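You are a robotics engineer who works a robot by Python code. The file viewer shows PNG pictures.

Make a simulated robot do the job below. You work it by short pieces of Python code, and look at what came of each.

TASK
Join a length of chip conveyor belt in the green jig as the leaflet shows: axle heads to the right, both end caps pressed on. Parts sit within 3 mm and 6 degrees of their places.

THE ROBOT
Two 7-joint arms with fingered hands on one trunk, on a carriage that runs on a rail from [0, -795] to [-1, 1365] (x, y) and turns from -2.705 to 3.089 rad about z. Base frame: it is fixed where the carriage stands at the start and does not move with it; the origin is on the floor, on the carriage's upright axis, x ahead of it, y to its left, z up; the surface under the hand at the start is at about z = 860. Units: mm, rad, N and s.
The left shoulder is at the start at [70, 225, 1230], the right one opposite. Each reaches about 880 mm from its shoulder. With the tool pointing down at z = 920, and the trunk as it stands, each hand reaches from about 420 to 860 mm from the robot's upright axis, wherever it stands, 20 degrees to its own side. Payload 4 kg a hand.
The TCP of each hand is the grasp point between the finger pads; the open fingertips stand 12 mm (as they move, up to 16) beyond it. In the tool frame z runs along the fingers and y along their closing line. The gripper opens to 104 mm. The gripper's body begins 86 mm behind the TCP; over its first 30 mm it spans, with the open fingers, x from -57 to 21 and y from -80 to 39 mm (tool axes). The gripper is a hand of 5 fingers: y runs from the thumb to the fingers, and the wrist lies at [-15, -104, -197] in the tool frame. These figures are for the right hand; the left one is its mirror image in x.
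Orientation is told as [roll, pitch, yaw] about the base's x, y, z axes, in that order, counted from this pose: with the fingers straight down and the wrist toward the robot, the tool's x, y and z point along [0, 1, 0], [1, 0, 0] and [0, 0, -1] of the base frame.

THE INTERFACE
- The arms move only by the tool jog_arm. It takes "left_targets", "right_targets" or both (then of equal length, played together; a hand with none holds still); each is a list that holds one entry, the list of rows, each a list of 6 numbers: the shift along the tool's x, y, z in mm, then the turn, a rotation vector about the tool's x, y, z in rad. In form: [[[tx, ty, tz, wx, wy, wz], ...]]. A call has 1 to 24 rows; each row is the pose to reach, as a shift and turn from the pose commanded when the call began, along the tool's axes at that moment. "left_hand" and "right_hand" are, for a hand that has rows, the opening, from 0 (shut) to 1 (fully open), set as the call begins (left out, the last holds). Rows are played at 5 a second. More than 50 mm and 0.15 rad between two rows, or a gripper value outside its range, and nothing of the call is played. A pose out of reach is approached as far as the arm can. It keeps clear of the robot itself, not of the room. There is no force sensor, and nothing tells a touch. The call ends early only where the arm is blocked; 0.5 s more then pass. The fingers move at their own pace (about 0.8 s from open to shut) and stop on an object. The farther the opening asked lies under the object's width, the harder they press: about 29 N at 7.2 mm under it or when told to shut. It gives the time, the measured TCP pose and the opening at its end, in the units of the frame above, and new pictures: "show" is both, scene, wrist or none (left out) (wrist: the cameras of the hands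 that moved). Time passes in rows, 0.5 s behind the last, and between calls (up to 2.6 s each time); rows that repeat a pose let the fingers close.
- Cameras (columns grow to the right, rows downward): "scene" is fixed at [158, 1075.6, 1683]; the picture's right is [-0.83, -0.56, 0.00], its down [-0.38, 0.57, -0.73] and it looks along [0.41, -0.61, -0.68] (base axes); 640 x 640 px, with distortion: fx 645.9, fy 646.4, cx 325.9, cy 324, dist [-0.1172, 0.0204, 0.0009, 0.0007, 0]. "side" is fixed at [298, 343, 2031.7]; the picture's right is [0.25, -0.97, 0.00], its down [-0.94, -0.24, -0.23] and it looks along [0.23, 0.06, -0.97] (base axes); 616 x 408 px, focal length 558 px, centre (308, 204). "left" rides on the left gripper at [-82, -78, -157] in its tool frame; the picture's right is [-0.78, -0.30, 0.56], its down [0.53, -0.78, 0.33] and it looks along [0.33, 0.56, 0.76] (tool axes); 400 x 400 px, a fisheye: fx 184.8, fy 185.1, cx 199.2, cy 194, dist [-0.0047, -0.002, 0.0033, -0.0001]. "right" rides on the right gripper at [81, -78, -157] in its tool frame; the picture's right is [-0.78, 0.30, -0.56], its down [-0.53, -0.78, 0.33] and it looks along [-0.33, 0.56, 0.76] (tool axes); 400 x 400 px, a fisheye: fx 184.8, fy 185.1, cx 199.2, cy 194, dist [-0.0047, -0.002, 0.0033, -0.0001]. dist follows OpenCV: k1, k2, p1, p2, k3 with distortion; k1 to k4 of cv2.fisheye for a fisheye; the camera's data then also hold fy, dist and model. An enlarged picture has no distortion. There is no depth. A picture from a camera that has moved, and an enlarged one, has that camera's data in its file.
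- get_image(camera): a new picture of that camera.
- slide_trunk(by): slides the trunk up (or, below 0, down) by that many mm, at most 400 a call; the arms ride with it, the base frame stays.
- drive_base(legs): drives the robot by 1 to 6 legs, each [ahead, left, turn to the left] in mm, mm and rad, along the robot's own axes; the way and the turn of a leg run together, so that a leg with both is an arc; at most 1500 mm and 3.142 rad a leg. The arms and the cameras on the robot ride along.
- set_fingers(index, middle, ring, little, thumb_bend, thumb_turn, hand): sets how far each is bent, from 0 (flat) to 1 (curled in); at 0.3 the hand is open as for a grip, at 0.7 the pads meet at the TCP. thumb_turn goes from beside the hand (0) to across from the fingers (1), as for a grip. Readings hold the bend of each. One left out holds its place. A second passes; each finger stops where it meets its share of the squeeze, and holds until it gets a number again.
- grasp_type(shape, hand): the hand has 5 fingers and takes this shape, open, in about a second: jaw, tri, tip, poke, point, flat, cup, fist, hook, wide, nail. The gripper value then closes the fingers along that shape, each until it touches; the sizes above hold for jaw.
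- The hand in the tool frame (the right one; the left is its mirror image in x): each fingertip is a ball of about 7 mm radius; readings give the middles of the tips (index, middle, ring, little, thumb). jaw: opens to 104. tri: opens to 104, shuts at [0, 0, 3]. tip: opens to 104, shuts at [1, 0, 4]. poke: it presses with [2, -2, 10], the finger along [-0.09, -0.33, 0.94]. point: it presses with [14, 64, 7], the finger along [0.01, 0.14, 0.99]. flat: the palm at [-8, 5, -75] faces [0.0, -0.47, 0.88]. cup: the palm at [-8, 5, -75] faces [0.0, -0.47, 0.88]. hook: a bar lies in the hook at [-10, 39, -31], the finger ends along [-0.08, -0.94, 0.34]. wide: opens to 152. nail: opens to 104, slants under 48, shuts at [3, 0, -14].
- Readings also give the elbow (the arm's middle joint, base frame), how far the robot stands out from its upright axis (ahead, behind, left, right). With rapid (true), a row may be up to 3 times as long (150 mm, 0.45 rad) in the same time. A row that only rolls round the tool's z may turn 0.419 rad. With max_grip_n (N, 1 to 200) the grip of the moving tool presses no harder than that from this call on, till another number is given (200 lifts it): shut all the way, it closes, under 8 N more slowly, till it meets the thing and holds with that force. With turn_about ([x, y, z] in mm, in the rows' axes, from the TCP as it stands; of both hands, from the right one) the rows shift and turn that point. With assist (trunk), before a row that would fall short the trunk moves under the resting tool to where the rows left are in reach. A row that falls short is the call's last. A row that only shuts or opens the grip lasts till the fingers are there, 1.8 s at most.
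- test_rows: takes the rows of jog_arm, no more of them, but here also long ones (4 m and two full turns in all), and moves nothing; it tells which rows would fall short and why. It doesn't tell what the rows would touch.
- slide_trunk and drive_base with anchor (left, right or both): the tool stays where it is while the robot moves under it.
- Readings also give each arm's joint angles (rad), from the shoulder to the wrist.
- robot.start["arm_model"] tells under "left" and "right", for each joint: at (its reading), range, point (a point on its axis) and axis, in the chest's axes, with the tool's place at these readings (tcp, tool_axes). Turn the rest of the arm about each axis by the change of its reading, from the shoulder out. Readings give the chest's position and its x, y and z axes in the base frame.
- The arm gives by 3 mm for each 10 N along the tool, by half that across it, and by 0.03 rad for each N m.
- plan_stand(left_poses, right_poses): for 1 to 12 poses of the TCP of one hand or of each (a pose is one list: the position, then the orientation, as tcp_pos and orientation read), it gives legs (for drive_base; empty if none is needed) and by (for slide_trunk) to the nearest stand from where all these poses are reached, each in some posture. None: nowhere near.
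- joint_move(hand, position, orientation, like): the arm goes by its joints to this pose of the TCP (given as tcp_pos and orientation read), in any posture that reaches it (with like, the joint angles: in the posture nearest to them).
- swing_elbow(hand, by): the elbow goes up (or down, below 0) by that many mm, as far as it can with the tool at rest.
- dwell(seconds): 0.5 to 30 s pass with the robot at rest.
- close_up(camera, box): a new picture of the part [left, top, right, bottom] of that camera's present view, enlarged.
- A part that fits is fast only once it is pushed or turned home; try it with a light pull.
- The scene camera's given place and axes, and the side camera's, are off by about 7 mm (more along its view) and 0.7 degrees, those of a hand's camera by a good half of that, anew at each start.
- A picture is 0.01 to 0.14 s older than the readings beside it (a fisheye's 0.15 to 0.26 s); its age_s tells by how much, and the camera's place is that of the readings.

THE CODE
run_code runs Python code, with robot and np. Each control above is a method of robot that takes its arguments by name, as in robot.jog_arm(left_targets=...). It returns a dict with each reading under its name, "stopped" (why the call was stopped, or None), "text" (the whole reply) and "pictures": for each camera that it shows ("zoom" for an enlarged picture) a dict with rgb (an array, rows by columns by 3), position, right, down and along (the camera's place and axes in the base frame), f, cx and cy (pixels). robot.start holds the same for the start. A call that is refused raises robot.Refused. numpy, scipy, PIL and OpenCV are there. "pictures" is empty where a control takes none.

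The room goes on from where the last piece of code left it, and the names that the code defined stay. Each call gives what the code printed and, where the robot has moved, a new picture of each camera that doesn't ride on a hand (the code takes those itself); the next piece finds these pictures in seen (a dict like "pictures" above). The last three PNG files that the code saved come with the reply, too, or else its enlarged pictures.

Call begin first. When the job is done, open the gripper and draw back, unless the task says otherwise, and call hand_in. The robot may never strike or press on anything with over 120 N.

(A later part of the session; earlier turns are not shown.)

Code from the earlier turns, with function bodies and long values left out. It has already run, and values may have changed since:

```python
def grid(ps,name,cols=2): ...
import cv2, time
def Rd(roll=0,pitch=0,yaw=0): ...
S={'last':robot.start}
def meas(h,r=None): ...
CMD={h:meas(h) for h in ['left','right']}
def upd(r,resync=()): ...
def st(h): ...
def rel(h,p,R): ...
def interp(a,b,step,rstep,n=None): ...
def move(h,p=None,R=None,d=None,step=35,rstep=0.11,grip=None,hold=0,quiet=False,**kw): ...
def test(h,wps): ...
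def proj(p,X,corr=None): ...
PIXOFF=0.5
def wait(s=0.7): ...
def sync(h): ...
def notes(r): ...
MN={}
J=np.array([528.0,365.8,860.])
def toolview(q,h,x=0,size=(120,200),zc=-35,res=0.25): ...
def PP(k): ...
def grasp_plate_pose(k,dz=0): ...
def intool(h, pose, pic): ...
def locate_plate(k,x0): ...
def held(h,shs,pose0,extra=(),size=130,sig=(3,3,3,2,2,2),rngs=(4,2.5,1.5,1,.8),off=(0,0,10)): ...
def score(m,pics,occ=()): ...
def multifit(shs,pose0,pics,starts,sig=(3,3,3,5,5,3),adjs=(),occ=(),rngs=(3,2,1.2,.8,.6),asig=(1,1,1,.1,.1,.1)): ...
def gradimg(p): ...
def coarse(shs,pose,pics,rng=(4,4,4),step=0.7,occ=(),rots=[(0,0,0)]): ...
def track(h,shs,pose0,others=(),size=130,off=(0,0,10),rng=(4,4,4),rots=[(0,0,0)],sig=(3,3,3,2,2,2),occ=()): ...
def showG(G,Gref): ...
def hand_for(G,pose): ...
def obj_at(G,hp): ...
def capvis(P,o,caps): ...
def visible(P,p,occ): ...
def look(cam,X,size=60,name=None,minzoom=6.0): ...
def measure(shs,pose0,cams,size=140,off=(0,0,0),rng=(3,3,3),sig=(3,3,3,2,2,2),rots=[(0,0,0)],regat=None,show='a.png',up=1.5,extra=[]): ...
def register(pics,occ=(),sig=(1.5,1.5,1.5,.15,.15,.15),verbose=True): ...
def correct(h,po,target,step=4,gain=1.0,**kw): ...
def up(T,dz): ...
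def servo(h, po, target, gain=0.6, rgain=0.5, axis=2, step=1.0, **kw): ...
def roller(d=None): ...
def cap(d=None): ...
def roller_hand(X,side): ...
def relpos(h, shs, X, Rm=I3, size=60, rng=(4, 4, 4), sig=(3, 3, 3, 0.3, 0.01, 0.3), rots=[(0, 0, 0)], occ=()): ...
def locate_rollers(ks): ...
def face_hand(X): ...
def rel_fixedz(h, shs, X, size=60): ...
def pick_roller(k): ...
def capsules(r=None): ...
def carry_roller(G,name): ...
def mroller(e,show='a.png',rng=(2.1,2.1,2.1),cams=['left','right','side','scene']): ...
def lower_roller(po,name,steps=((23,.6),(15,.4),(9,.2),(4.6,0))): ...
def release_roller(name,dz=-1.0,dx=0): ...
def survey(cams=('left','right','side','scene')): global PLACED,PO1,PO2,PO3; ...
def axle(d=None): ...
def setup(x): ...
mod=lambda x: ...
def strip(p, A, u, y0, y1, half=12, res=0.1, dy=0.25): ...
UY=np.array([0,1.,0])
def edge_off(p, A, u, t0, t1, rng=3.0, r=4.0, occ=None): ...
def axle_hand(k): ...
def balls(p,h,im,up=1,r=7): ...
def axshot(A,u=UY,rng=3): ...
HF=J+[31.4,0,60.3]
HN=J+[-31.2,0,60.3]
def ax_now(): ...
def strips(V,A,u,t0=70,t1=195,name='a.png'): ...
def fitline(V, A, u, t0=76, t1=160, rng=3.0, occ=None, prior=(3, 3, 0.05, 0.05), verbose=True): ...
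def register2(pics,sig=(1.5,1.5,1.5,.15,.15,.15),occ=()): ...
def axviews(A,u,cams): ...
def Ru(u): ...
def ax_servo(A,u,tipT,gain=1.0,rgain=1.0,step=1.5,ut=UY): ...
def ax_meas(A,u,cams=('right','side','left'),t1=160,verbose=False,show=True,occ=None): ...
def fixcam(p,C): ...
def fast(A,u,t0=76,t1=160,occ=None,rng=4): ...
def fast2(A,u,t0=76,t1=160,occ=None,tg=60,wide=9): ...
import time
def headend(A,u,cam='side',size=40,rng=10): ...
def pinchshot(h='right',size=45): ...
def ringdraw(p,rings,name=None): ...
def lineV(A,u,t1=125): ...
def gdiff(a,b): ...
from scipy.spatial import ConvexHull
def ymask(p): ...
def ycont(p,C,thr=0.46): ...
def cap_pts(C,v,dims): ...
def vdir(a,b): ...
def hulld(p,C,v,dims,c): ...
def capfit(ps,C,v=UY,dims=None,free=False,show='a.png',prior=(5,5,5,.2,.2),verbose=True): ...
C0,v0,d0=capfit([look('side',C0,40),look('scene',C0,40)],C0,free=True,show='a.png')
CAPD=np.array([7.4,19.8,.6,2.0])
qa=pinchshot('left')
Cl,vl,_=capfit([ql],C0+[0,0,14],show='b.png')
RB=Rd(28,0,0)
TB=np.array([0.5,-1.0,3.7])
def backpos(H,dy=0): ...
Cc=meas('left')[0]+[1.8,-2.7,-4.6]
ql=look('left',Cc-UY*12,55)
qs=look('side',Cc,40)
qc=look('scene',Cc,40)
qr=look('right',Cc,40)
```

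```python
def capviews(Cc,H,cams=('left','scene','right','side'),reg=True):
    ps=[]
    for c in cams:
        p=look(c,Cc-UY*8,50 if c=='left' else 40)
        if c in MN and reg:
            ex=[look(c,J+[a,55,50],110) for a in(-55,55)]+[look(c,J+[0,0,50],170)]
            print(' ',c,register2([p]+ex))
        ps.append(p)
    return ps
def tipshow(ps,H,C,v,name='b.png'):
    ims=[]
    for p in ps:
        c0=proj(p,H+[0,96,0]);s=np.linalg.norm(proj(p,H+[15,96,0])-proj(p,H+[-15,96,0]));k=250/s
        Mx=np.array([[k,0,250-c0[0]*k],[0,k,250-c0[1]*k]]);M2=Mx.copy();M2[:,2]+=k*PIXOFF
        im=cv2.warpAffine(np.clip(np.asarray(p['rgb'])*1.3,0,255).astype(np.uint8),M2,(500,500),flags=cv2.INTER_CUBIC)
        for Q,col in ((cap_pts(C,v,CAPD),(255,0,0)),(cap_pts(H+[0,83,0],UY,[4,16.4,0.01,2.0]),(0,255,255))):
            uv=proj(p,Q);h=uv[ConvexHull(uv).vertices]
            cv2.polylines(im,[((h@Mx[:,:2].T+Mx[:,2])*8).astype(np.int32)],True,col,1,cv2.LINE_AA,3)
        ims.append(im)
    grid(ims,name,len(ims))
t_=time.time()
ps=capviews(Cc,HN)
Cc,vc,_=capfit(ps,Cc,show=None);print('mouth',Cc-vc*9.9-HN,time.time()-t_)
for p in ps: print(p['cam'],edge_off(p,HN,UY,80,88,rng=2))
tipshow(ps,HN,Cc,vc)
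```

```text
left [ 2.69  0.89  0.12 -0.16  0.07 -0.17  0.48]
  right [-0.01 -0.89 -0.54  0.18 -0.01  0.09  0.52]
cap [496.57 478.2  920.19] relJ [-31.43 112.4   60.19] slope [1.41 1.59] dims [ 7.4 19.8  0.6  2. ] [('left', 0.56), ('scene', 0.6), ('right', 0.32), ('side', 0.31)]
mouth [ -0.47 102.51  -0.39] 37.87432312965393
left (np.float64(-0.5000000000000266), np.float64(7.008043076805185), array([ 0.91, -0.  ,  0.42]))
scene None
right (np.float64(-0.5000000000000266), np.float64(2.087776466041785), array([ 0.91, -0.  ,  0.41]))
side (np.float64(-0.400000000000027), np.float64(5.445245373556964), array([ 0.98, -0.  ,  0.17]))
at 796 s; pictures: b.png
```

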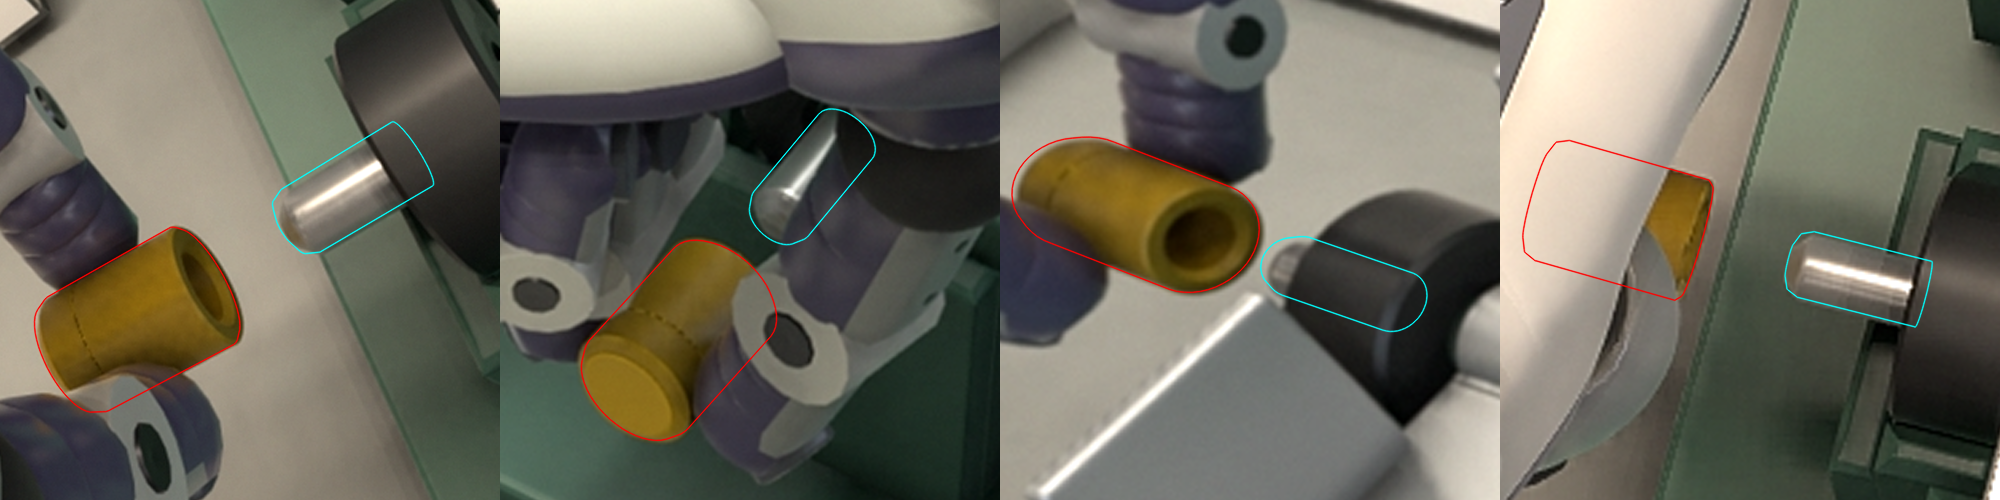

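```python
move('right',d=[-0.5,0.8,0],quiet=True)
move('left',d=[0.1,-9,-0.1],step=2,quiet=True);wait(.7);qa=look('left',HN+[0,98,0],45)
move('left',d=[0,-10,0],step=1.2);wait(.7);qb=look('left',HN+[0,98,0],45)
Cc=Cc+[0,-19,0]
qs=look('side',Cc,40);qc=look('scene',Cc,40)
C_,v_,_=capfit([qb,qc,qs],Cc,show=None);print('mouth',C_-v_*9.9-HN)
grid([qa,qb,pinchshot('right'),qs,qc],'a.png',3)
```

```text
left pos [496.1 461.4 924.1] rpy [ 0.    0.17 -0.06] err [-0.3  0.4 -1.1] [ 0.    0.17 -0.06] gap 9.7
cap [496.71 458.81 920.68] relJ [-31.29  93.01  60.68] slope [1.4  5.54] dims [ 7.4 19.8  0.6  2. ] [('left', 0.2), ('scene', 0.55), ('side', 0.47)]
mouth [-0.33 83.16 -0.58]
at 802 s; pictures: scene, side, a.png
```

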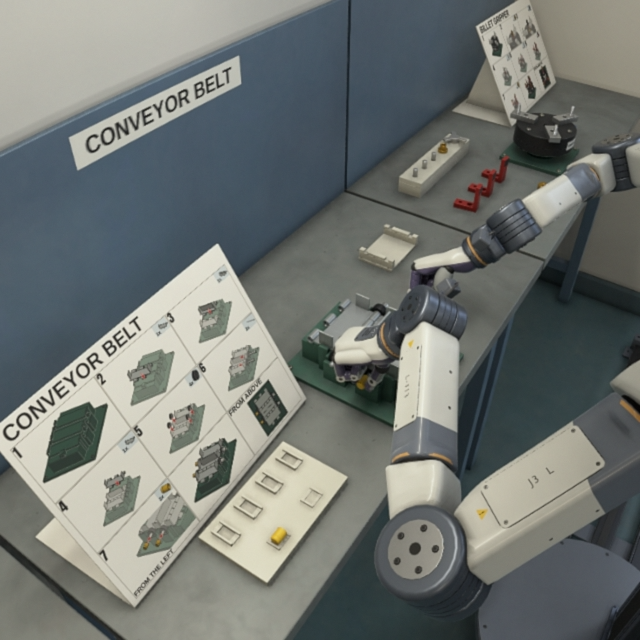

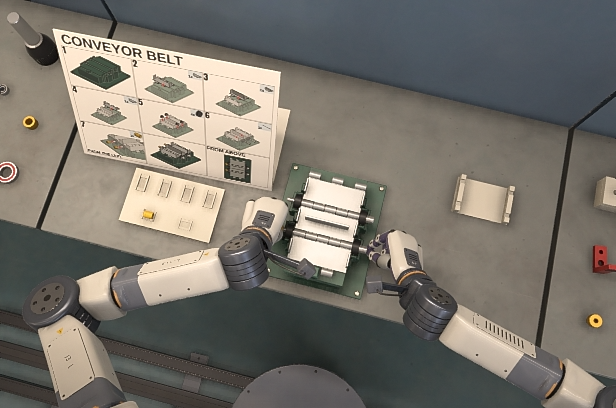

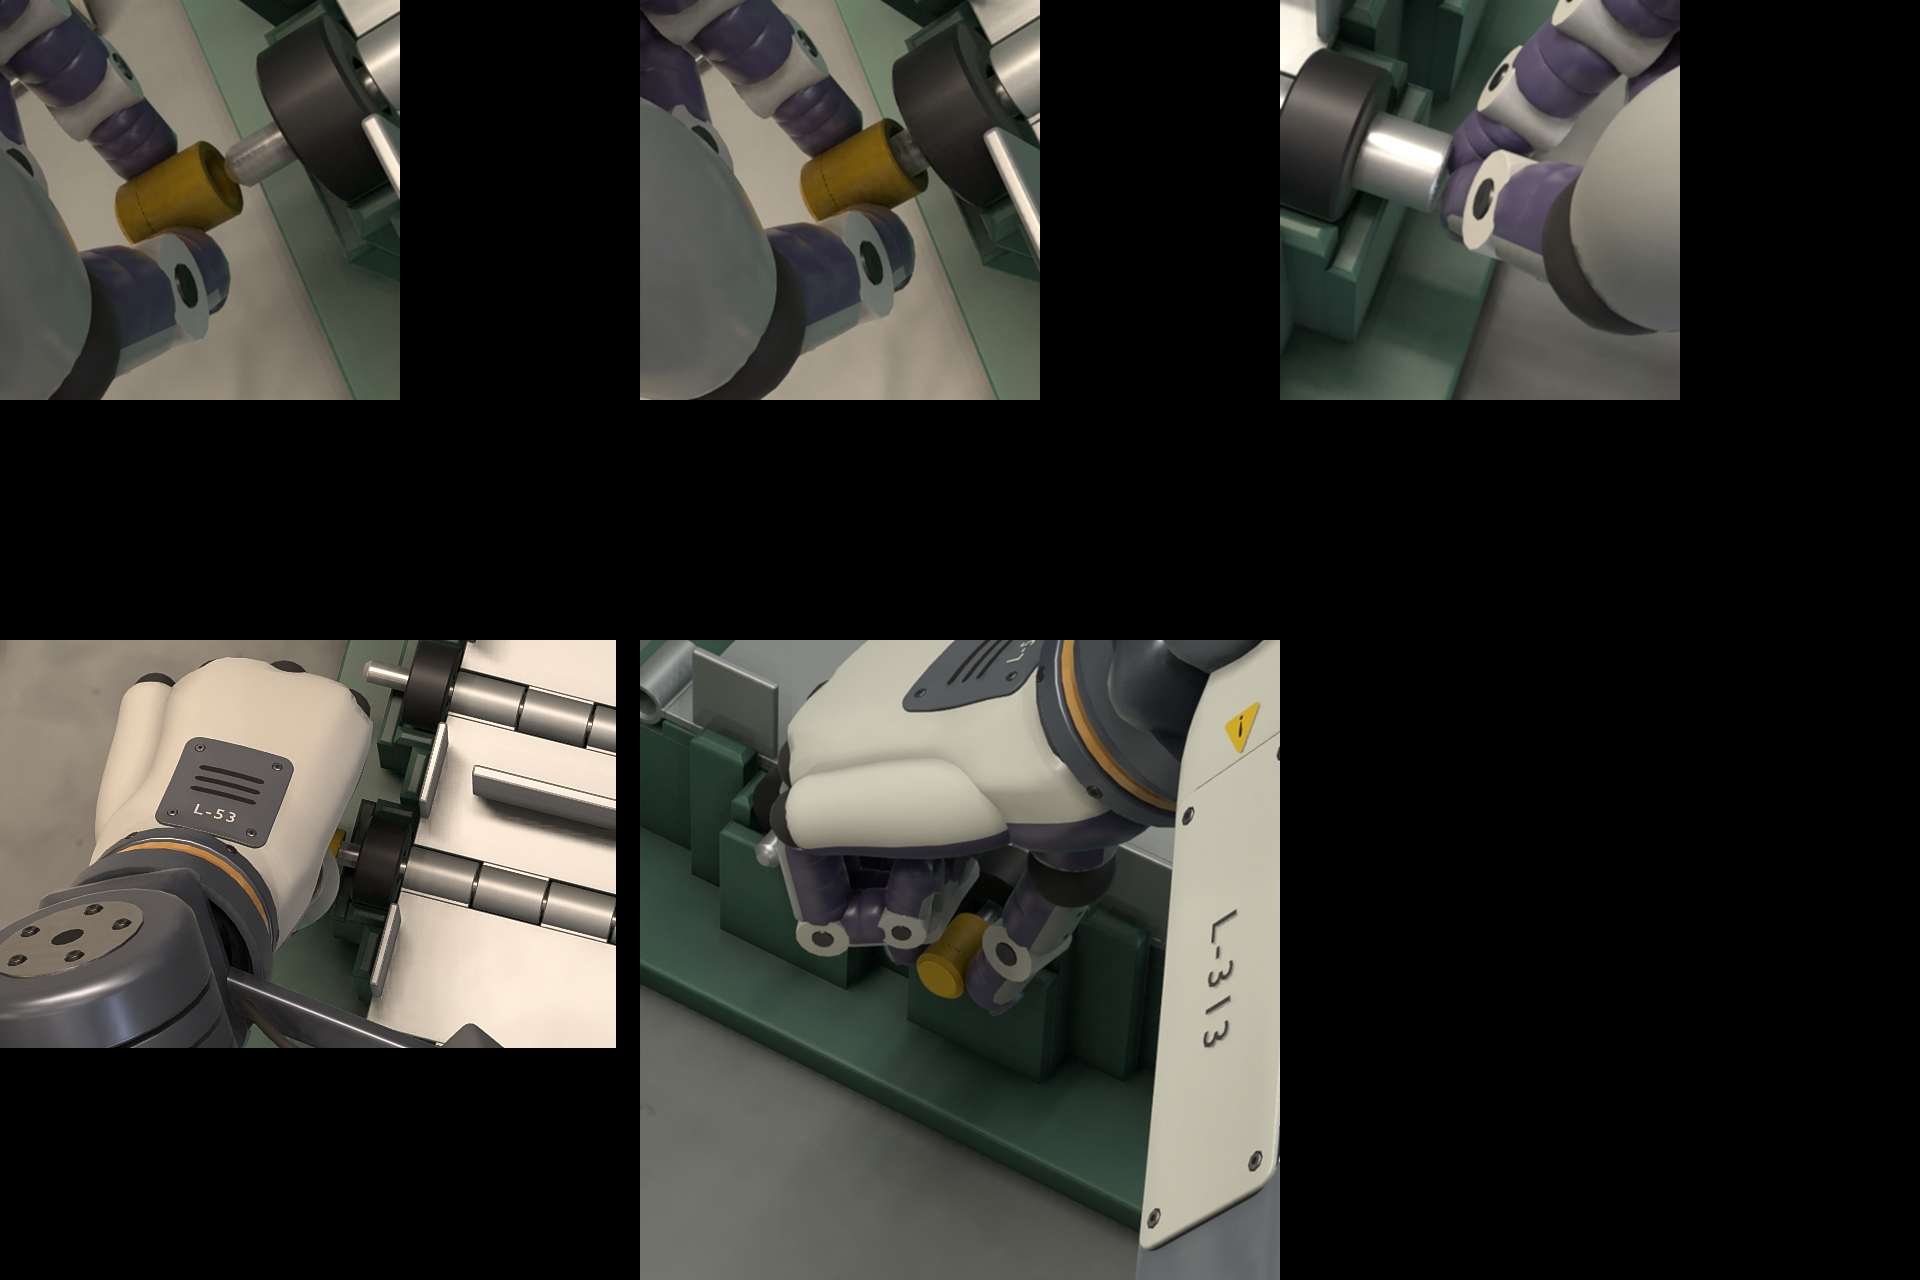

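```python
qp0=pinchshot('left');r0=pinchshot('right')
move('left',d=[0,-5,0],step=0.8);wait(.7);qb=look('left',HN+[0,92,0],45);qp1=pinchshot('left')
Cc=Cc+[0,-5,0]
qs=look('side',Cc,40);qc=look('scene',Cc,40)
C_,v_,_=capfit([qc,qs],Cc,show=None,prior=(1,5,1,.03,.03));print('mouth',C_-v_*9.9-HN)
print(S['last']['left_fingertips'],S['last']['right_fingertips'],meas('right')[0]-CMD['right'][0])
grid([qp0,qp1,r0,pinchshot('right'),qs,qc],'a.png',2)
```

```text
left pos [495.5 455.9 924.6] rpy [ 0.    0.17 -0.06] err [-0.9 -0.1 -0.6] [ 0.    0.17 -0.06] gap 9.7
cap [496.09 453.82 921.15] relJ [-31.91  88.02  61.15] slope [1.34 2.42] dims [ 7.4 19.8  0.6  2. ] [('scene', 0.58), ('side', 0.48)]
mouth [-0.94 78.13  0.43]
[[-1.0, 13.0, 3.3], [7.4, -3.1, -53.3], [24.5, -5.8, -59.9], [37.3, -7.3, -65.5], [0.0, -11.8, 3.2]] [[1.7, 4.6, 4.7], [-9.6, -1.8, -58.8], [-25.4, -4.2, -66.6], [-37.2, -4.9, -70.7], [-1.2, -2.5, 3.4]] [-0.5  -1.12 -0.43]
at 804 s; pictures: scene, side, a.png
```

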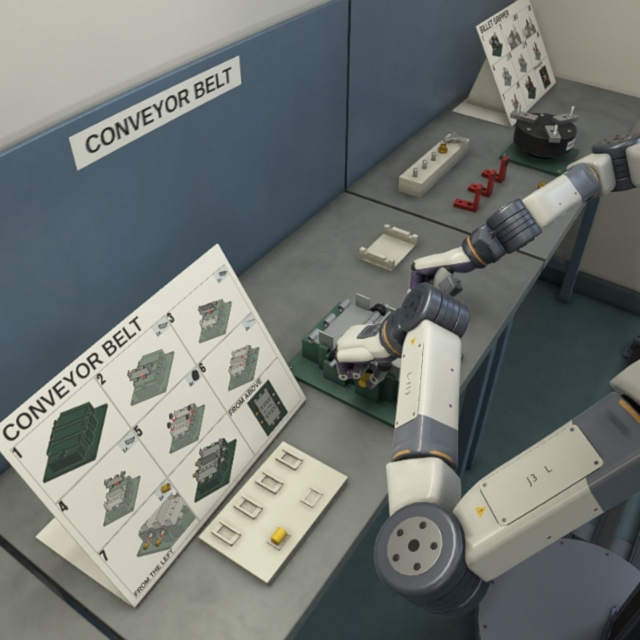

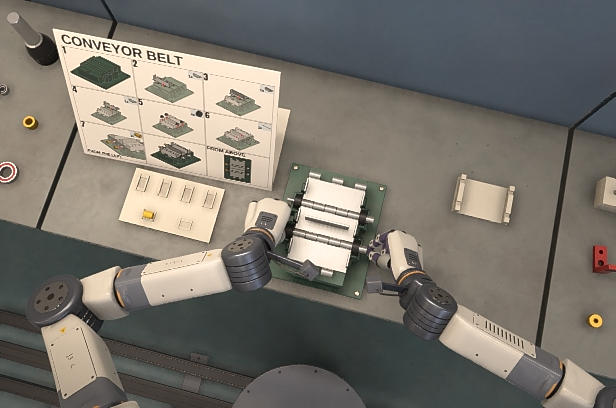

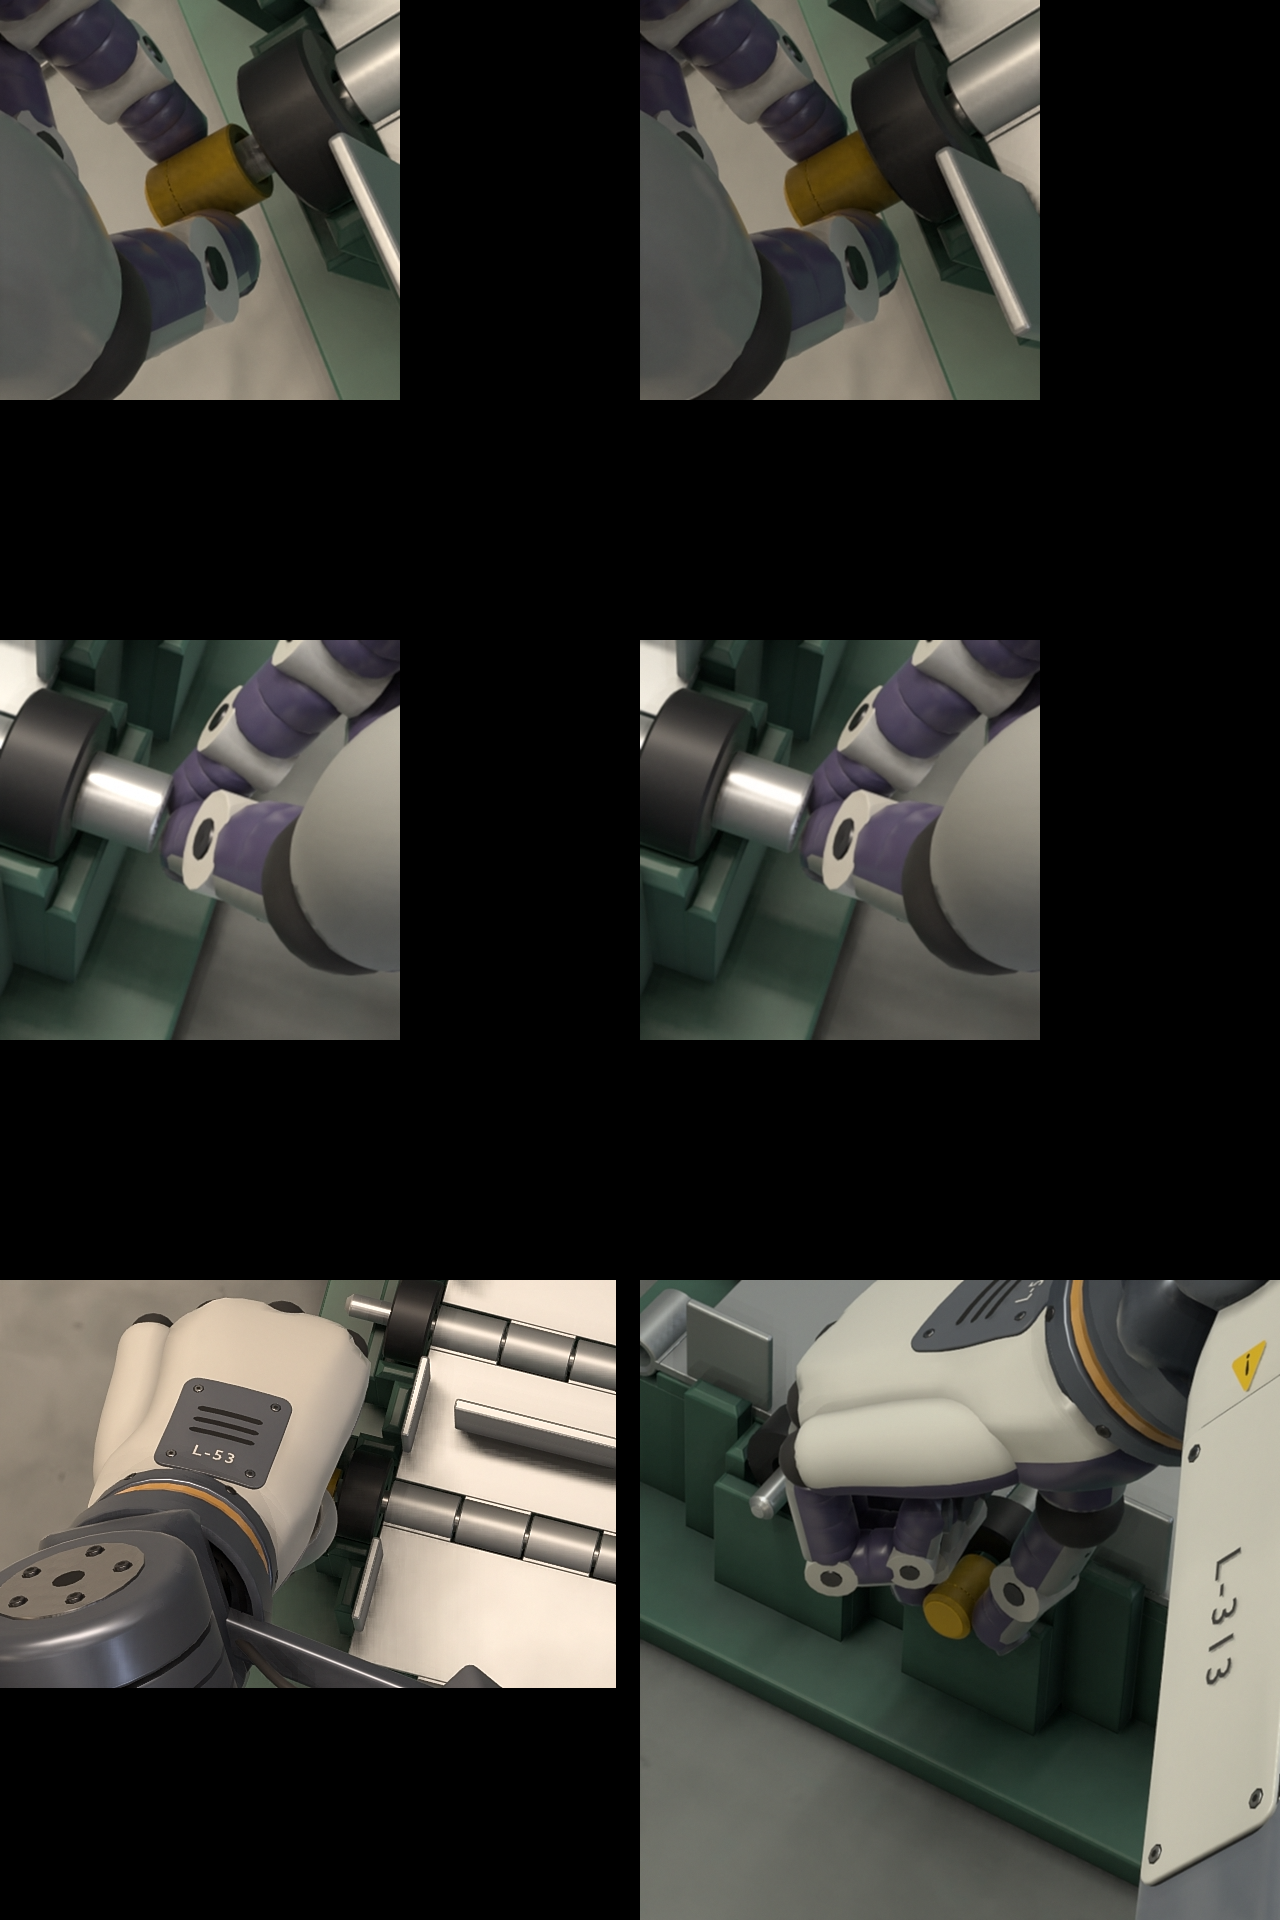

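```python
move('left',grip=0.2,hold=4,quiet=True)
move('left',d=[0,30,0],step=5,quiet=True)
move('left',grip=0.0,hold=6,quiet=True,max_grip_n=20)
print(S['last']['left_fingertips'])
RLp=Rd(-25,0,0);TL=np.array([-0.5,-0.5,3.7])
def presspos(H,y): return np.array([H[0]+1.0,J[1]+y,H[2]+0.7])-RLp@TL
print(test('left',[(presspos(HN,118),RLp),(presspos(HN,100),RLp),(presspos(HF,100),RLp)])['text'][:100])
move('left',presspos(HN,118),RLp,rstep=.08,quiet=True);move('left',presspos(HN,109),step=3);wait(.7)
def ends(H,Cc,show='a.png'):
    qs=look('side',Cc,40);qc=look('scene',Cc,40)
    C_,v_,_=capfit([qc,qs],Cc,show=None,prior=(1,5,.5,.03,.03),verbose=False)
    dt,p=headend(H+[0,-74.4,-0.4],UY,rng=5)
    m=(C_-v_*9.9-H);print('mouth',m,'slope',np.degrees(v_[[0,2]]),'head shoulder %.2f'%(-74.4+dt),'span %.2f'%(m[1]+74.4-dt))
    if show: grid([qs,p,pinchshot('left'),pinchshot('right')],show,2)
    return C_
Cc=ends(HN,Cc)
```

```text
[[-2.4, 2.1, 4.1], [9.1, -2.2, -57.3], [24.6, -6.2, -64.7], [36.1, -6.1, -69.5], [1.9, -6.2, 1.6]]
every row is in reach
left fingertips at the last pose, as now bent (base frame): [[562.0, 465.0, 921.0], [558.0, 501.0, 972.0], [554.0, 519.0, 972.0], [554.0, 531.0, 972.0], [554.0, 469.0, 921.0]]
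every row is in reach
left fingertips at the last pose, as now bent (base frame): [[562.0, 465.0, 92
left pos [497.2 475.8 924.5] rpy [-25.27   0.    -0.06] err [-1.1  -1.02  0.36] [-0.27  0.   -0.06] gap 0.1
mouth [-32.63 102.39  -2.91] slope [-8.03 -3.36] head shoulder -73.80 span 176.19
at 813 s; pictures: scene, side, a.png
```

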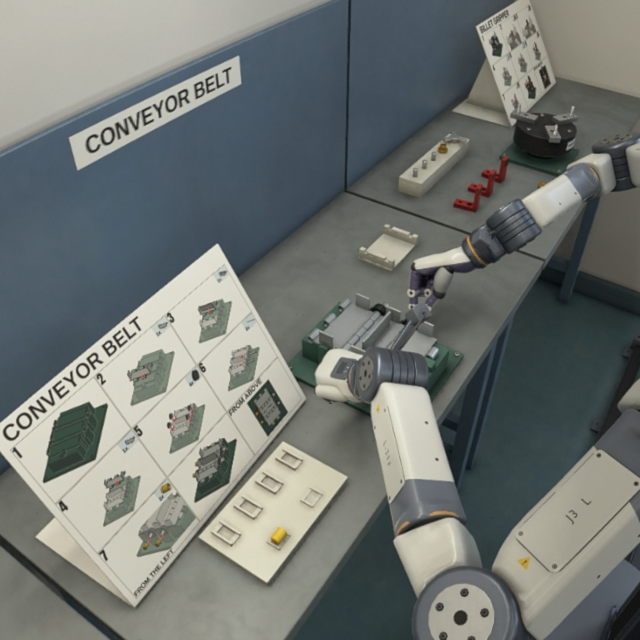

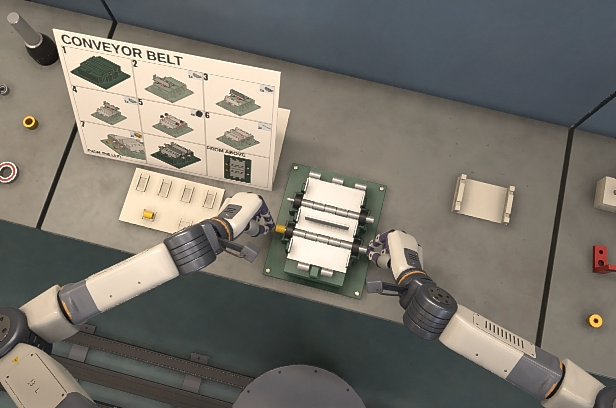

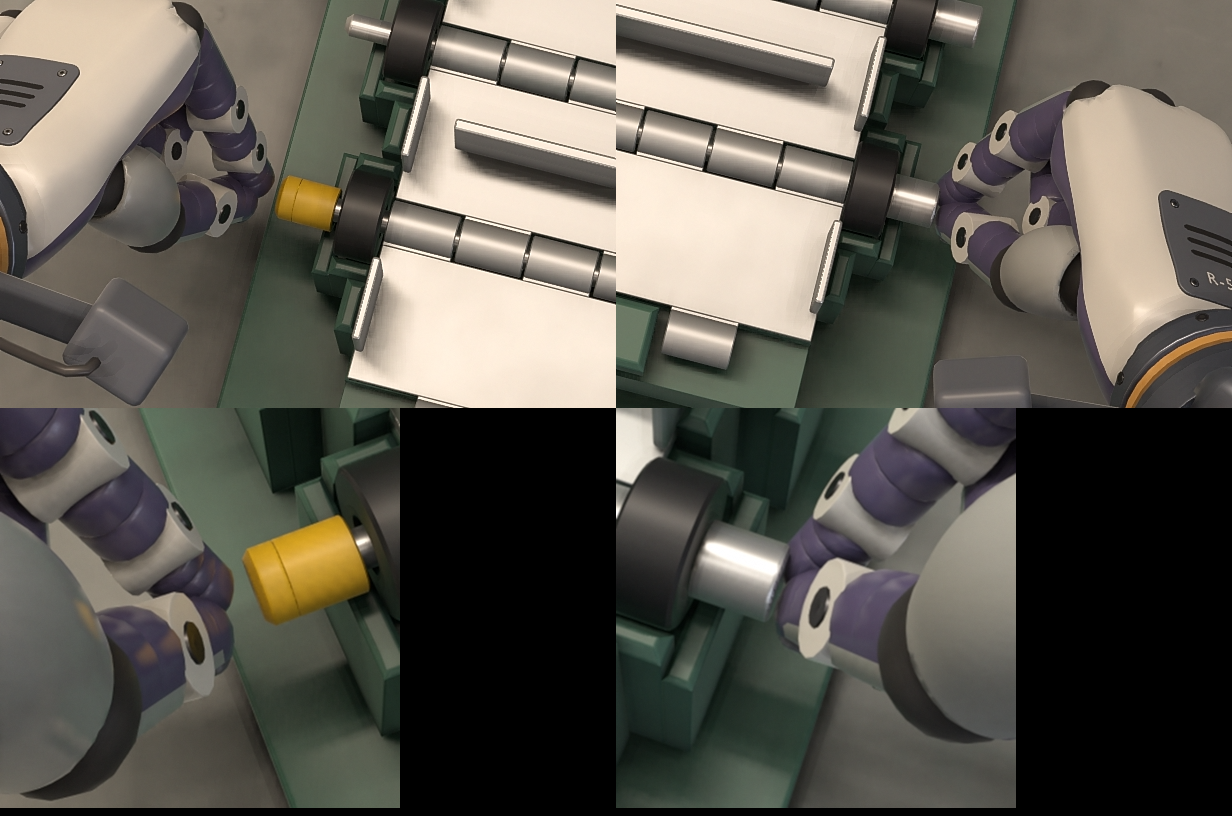

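```python
def ends(H,show='a.png',y0=87):
    Cc=H+[0,y0,-0.4]
    qs=look('side',Cc,40)
    C_,v_,_=capfit([qs],Cc,show=None,prior=(2,5,.01,.05,.001),verbose=False)
    dt,p=headend(H+[0,-74.4,-0.4],UY,rng=5)
    m=(C_-v_*9.9-H)
    print('mouth',m[:2],'slope %.1f'%np.degrees(v_[0]),'shoulder %.2f'%(-74.4+dt),'span %.2f'%(m[1]+74.4-dt),'| dy L %.1f R %.1f'%((meas('left')[0]-CMD['left'][0])[1],(meas('right')[0]-CMD['right'][0])[1]),
          np.array(S['last']['left_fingertips'])[[0,4],0],np.array(S['last']['right_fingertips'])[[0,4],0])
    ims=[qs,p,pinchshot('left'),pinchshot('right')]
    if show: grid(ims,show,2)
    return m[1],-74.4+dt,ims
ends(HN,None)
for y in (105.5,103.5,101.5):
    move('left',presspos(HN,y),step=0.8,quiet=True);wait(.6);ends(HN)
```

```text
mouth [-0.43 77.93] slope 0.6 shoulder -73.80 span 151.73 | dy L -0.8 R -1.0 [-2.4  1.9] [ 1.7 -1.2]
mouth [-0.4  77.84] slope 0.5 shoulder -73.80 span 151.64 | dy L -0.9 R -1.0 [-2.4  1.9] [ 1.7 -1.2]
mouth [-0.69 77.82] slope 2.3 shoulder -73.80 span 151.62 | dy L 0.2 R -0.9 [-2.4  1.9] [ 1.7 -1.2]
mouth [-0.11 78.1 ] slope 0.0 shoulder -73.90 span 152.00 | dy L 2.0 R -1.0 [-2.4  1.9] [ 1.7 -1.2]
at 818 s; pictures: scene, side, a.png
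```

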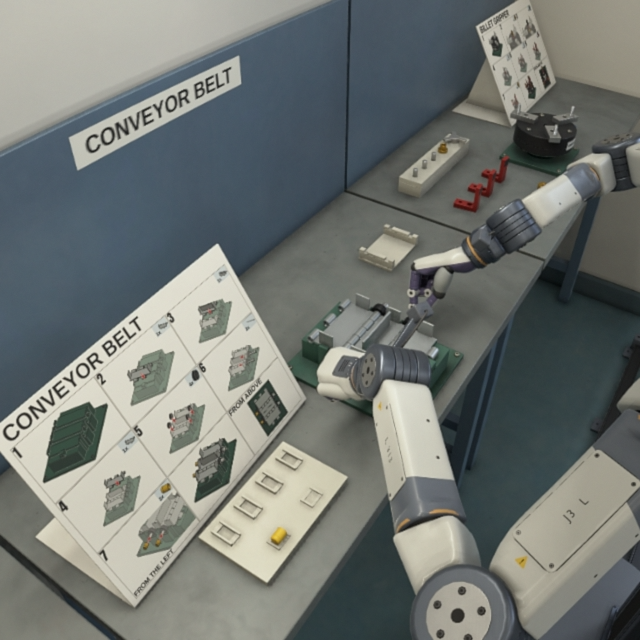

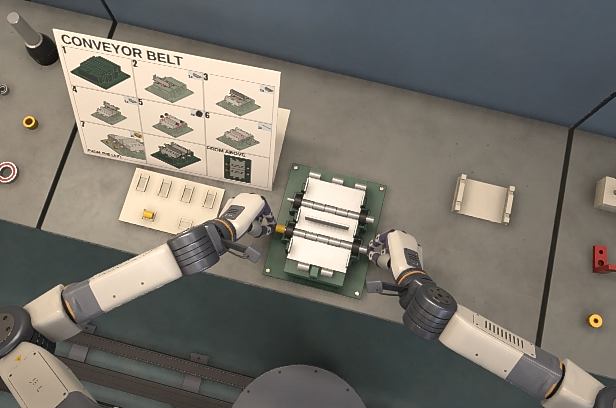

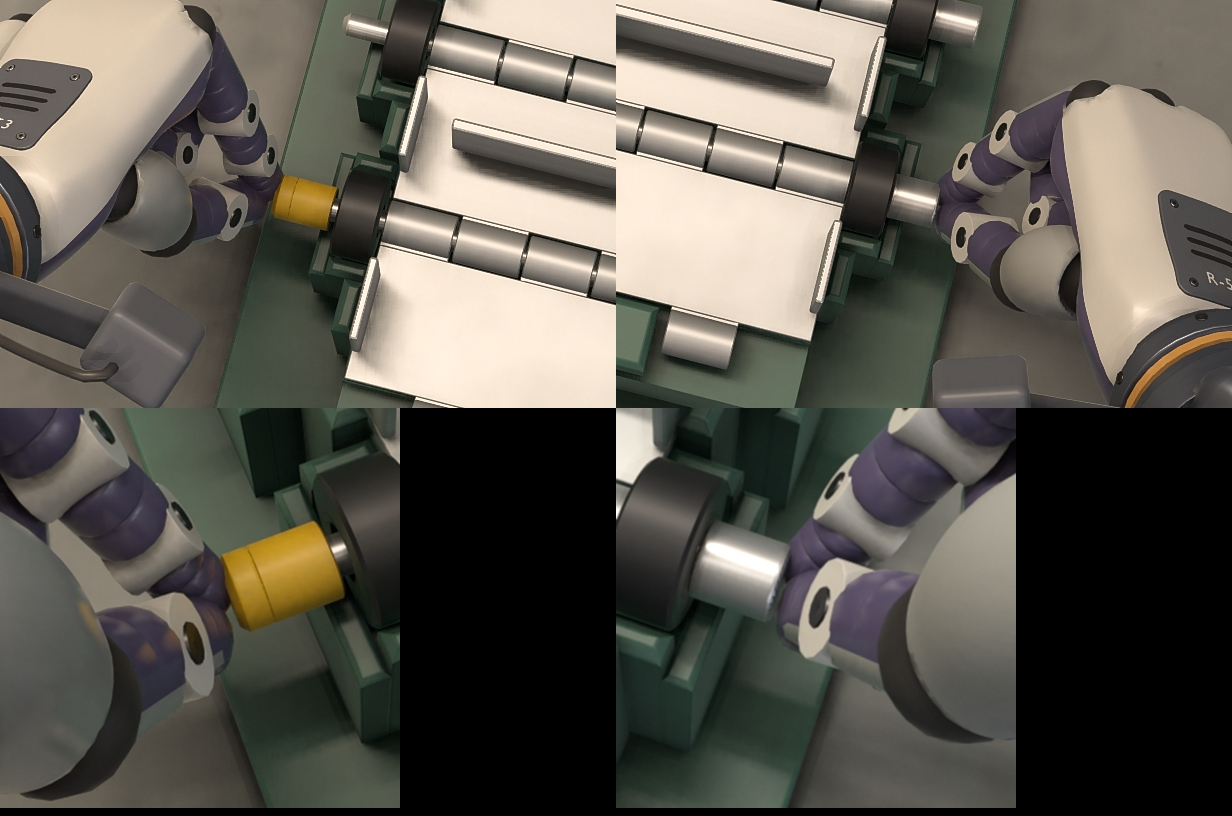

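```python
yl,yr=101.5,0.8
for k in range(3):
    yl-=1.5;move('left',presspos(HN,yl),step=0.8,quiet=True);wait(.6);print(yl,yr,end=' ');m,sh,ims=ends(HN)
    if sh<-74.2:
        yr+=1.2;move('right',d=[0,1.2,0],step=.6,quiet=True);wait(.6);print(yl,yr,end=' ');m,sh,ims=ends(HN)
```

```text
100.0 0.8 mouth [-0.06 77.74] slope -0.0 shoulder -74.30 span 152.04 | dy L 4.0 R -1.2 [-2.4  1.9] [ 1.7 -1.2]
100.0 2.0 mouth [-0.02 77.79] slope -0.1 shoulder -74.30 span 152.09 | dy L 4.0 R -2.1 [-2.4  1.9] [ 1.7 -1.2]
98.5 2.0 mouth [-0.02 77.38] slope 0.0 shoulder -74.70 span 152.08 | dy L 4.8 R -2.4 [-2.4  3.1] [ 1.7 -1.2]
98.5 3.2 mouth [-0.03 77.63] slope -0.2 shoulder -74.40 span 152.03 | dy L 5.0 R -1.4 [-2.4  3.1] [ 1.7 -1.2]
97.0 3.2 mouth [-0.14 77.24] slope -0.0 shoulder -74.90 span 152.14 | dy L 5.9 R -1.6 [-2.4  3.1] [ 1.7 -1.2]
97.0 4.4 mouth [-0.1  77.34] slope -0.0 shoulder -74.70 span 152.04 | dy L 5.9 R -2.6 [-2.4  3.1] [ 1.7 -1.7]
at 826 s; pictures: scene, side, a.png
```

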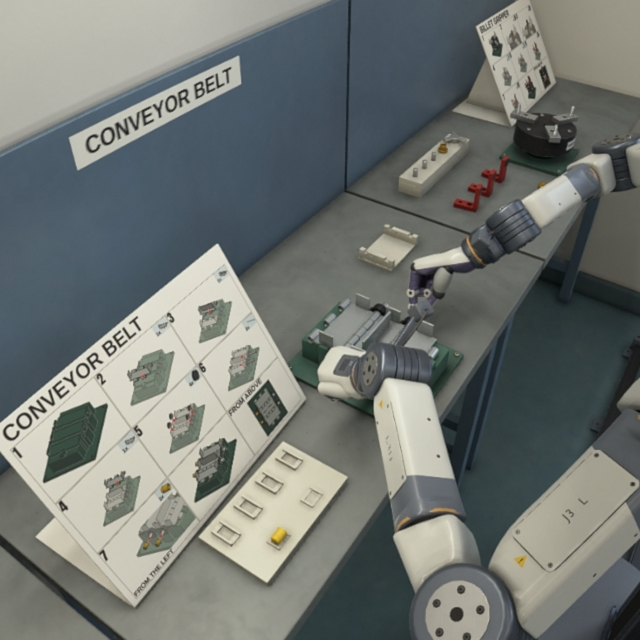

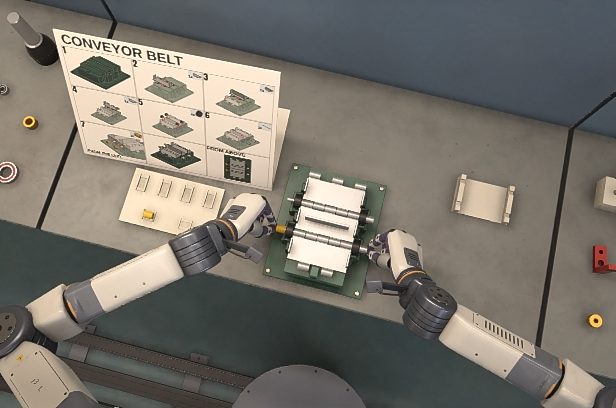

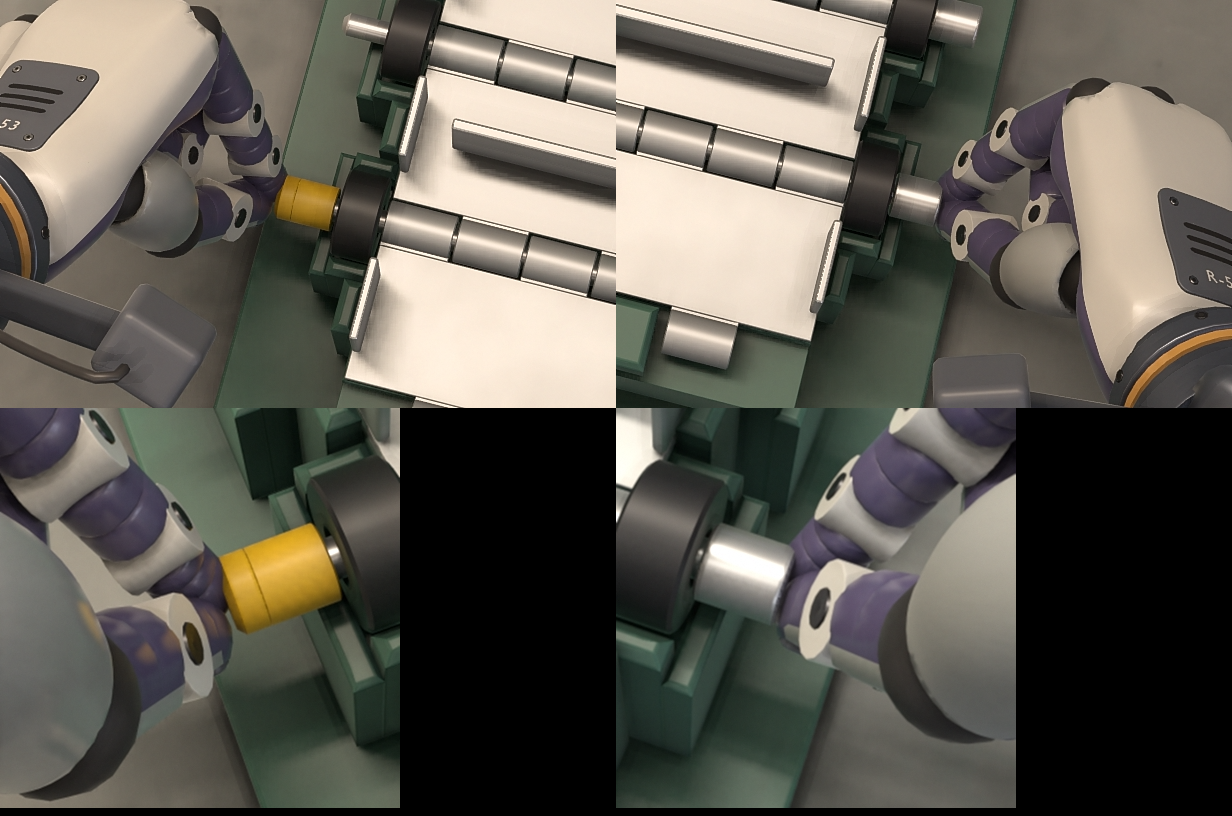

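```python
for k in range(3):
    yr+=1.2;move('right',d=[0,1.2,0],step=.6,quiet=True)
    yl-=1.0;move('left',presspos(HN,yl),step=0.5,quiet=True);wait(.6);print(yl,yr,end=' ');m,sh,ims=ends(HN)
print(meas('left')[0]-CMD['left'][0],meas('right')[0]-CMD['right'][0],S['last']['left_orientation'],S['last']['right_orientation'])
```

```text
96.0 5.6000000000000005 mouth [-0.12 77.87] slope -0.1 shoulder -74.20 span 152.07 | dy L 7.2 R -4.4 [-2.4  3.1] [ 1.7 -1.7]
95.0 6.800000000000001 mouth [-0.15 78.2 ] slope -0.0 shoulder -73.90 span 152.10 | dy L 8.5 R -5.2 [-1.8  3.1] [ 1.7 -1.7]
94.0 8.0 mouth [-0.14 78.33] slope -0.0 shoulder -73.80 span 152.13 | dy L 9.4 R -6.5 [-1.8  3.1] [ 1.7 -1.7]
[-0.4   9.38 -0.44] [ 1.1  -6.52 -1.63] [-0.424, 0.002, 0.008] [0.48, -0.003, -0.009]
at 831 s; pictures: scene, side, a.png
```

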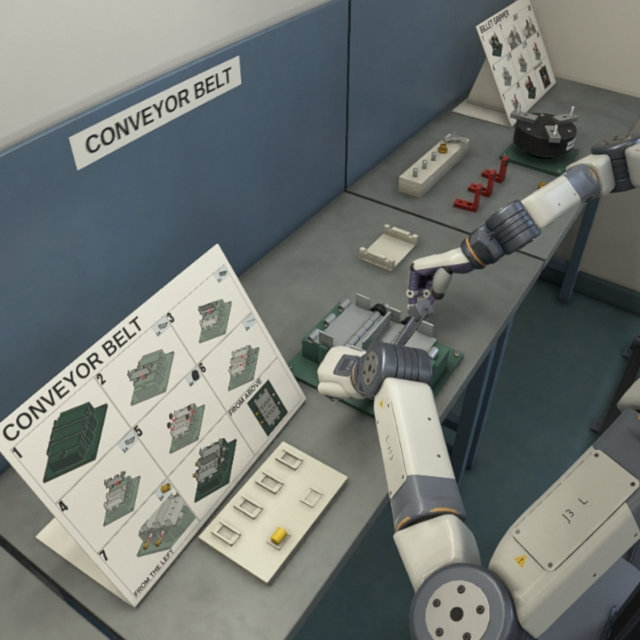

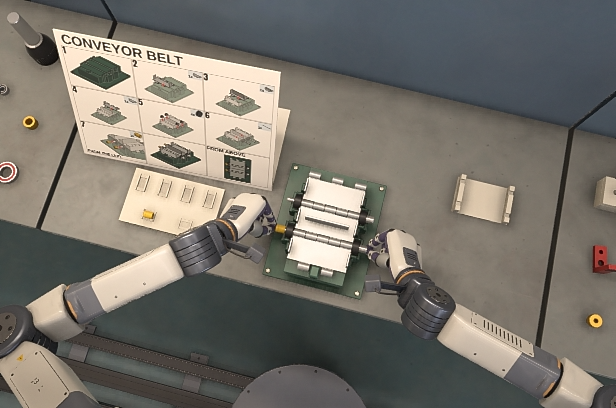

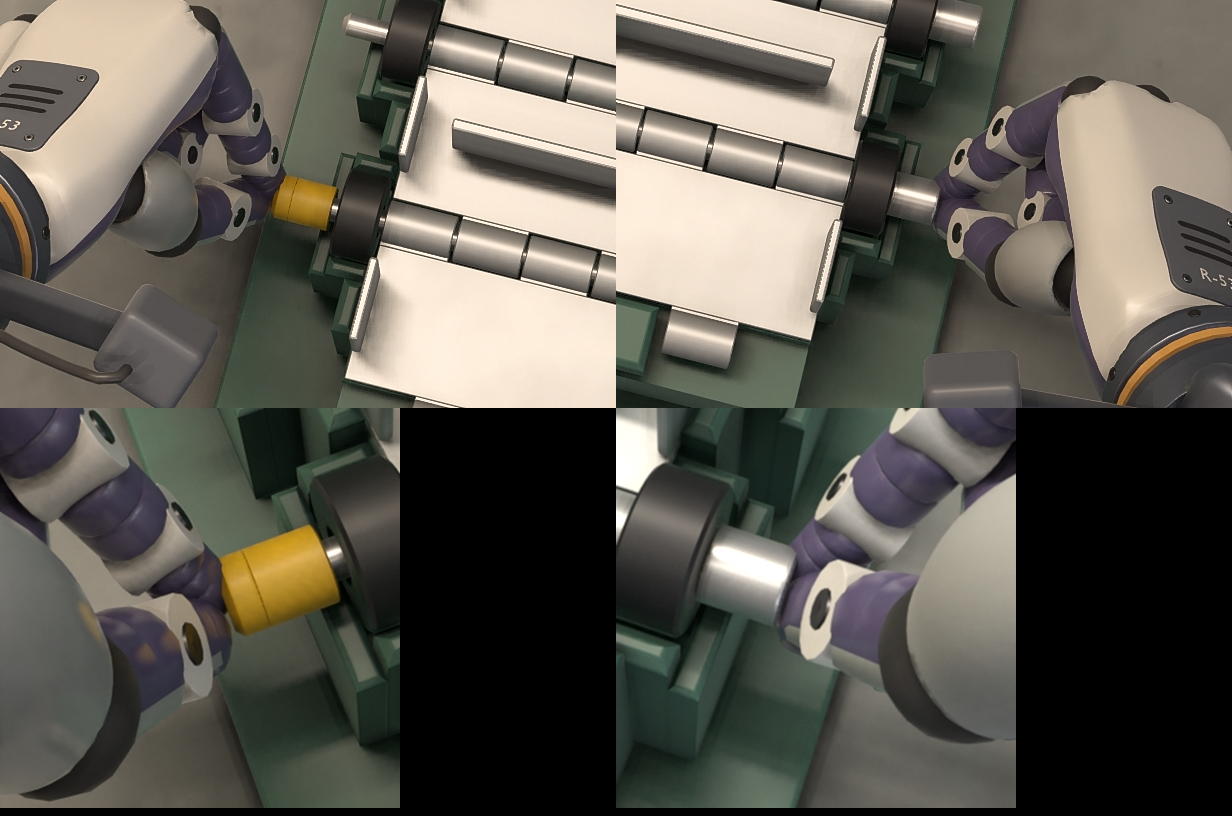

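```python
def both(dl,dr,n=8,**kw):
    pl=interp(CMD['left'],(CMD['left'][0]+np.array(dl,float),CMD['left'][1]),1,1,n=n);pr=interp(CMD['right'],(CMD['right'][0]+np.array(dr,float),CMD['right'][1]),1,1,n=n)
    r=robot.jog_arm(left_targets=[[rel('left',*q) for q in pl]],right_targets=[[rel('right',*q) for q in pr]],**kw);upd(r)
    CMD['left']=pl[-1];CMD['right']=pr[-1]
    if notes(r): print(notes(r))
    if r.get('stopped'): wait(.5);sync('left');sync('right')
both([0,9,0],[0,-8,0],n=9);both([0,8,0],[0,-8,0],n=3);wait(.6)
m,sh,ims=ends(HN)
z=robot.close_up(camera='side',box=[205,140,275,195])['pictures']['zoom']
z2=robot.close_up(camera='scene',box=[235,365,305,440])['pictures']['zoom']
grid([z,z2],'b.png',2)
```

```text
mouth [-0.18 78.33] slope 0.0 shoulder -73.90 span 152.23 | dy L 2.6 R 2.3 [-1.6  3.1] [ 1.7 -1.7]
at 835 s; pictures: scene, side, a.png, b.png
```

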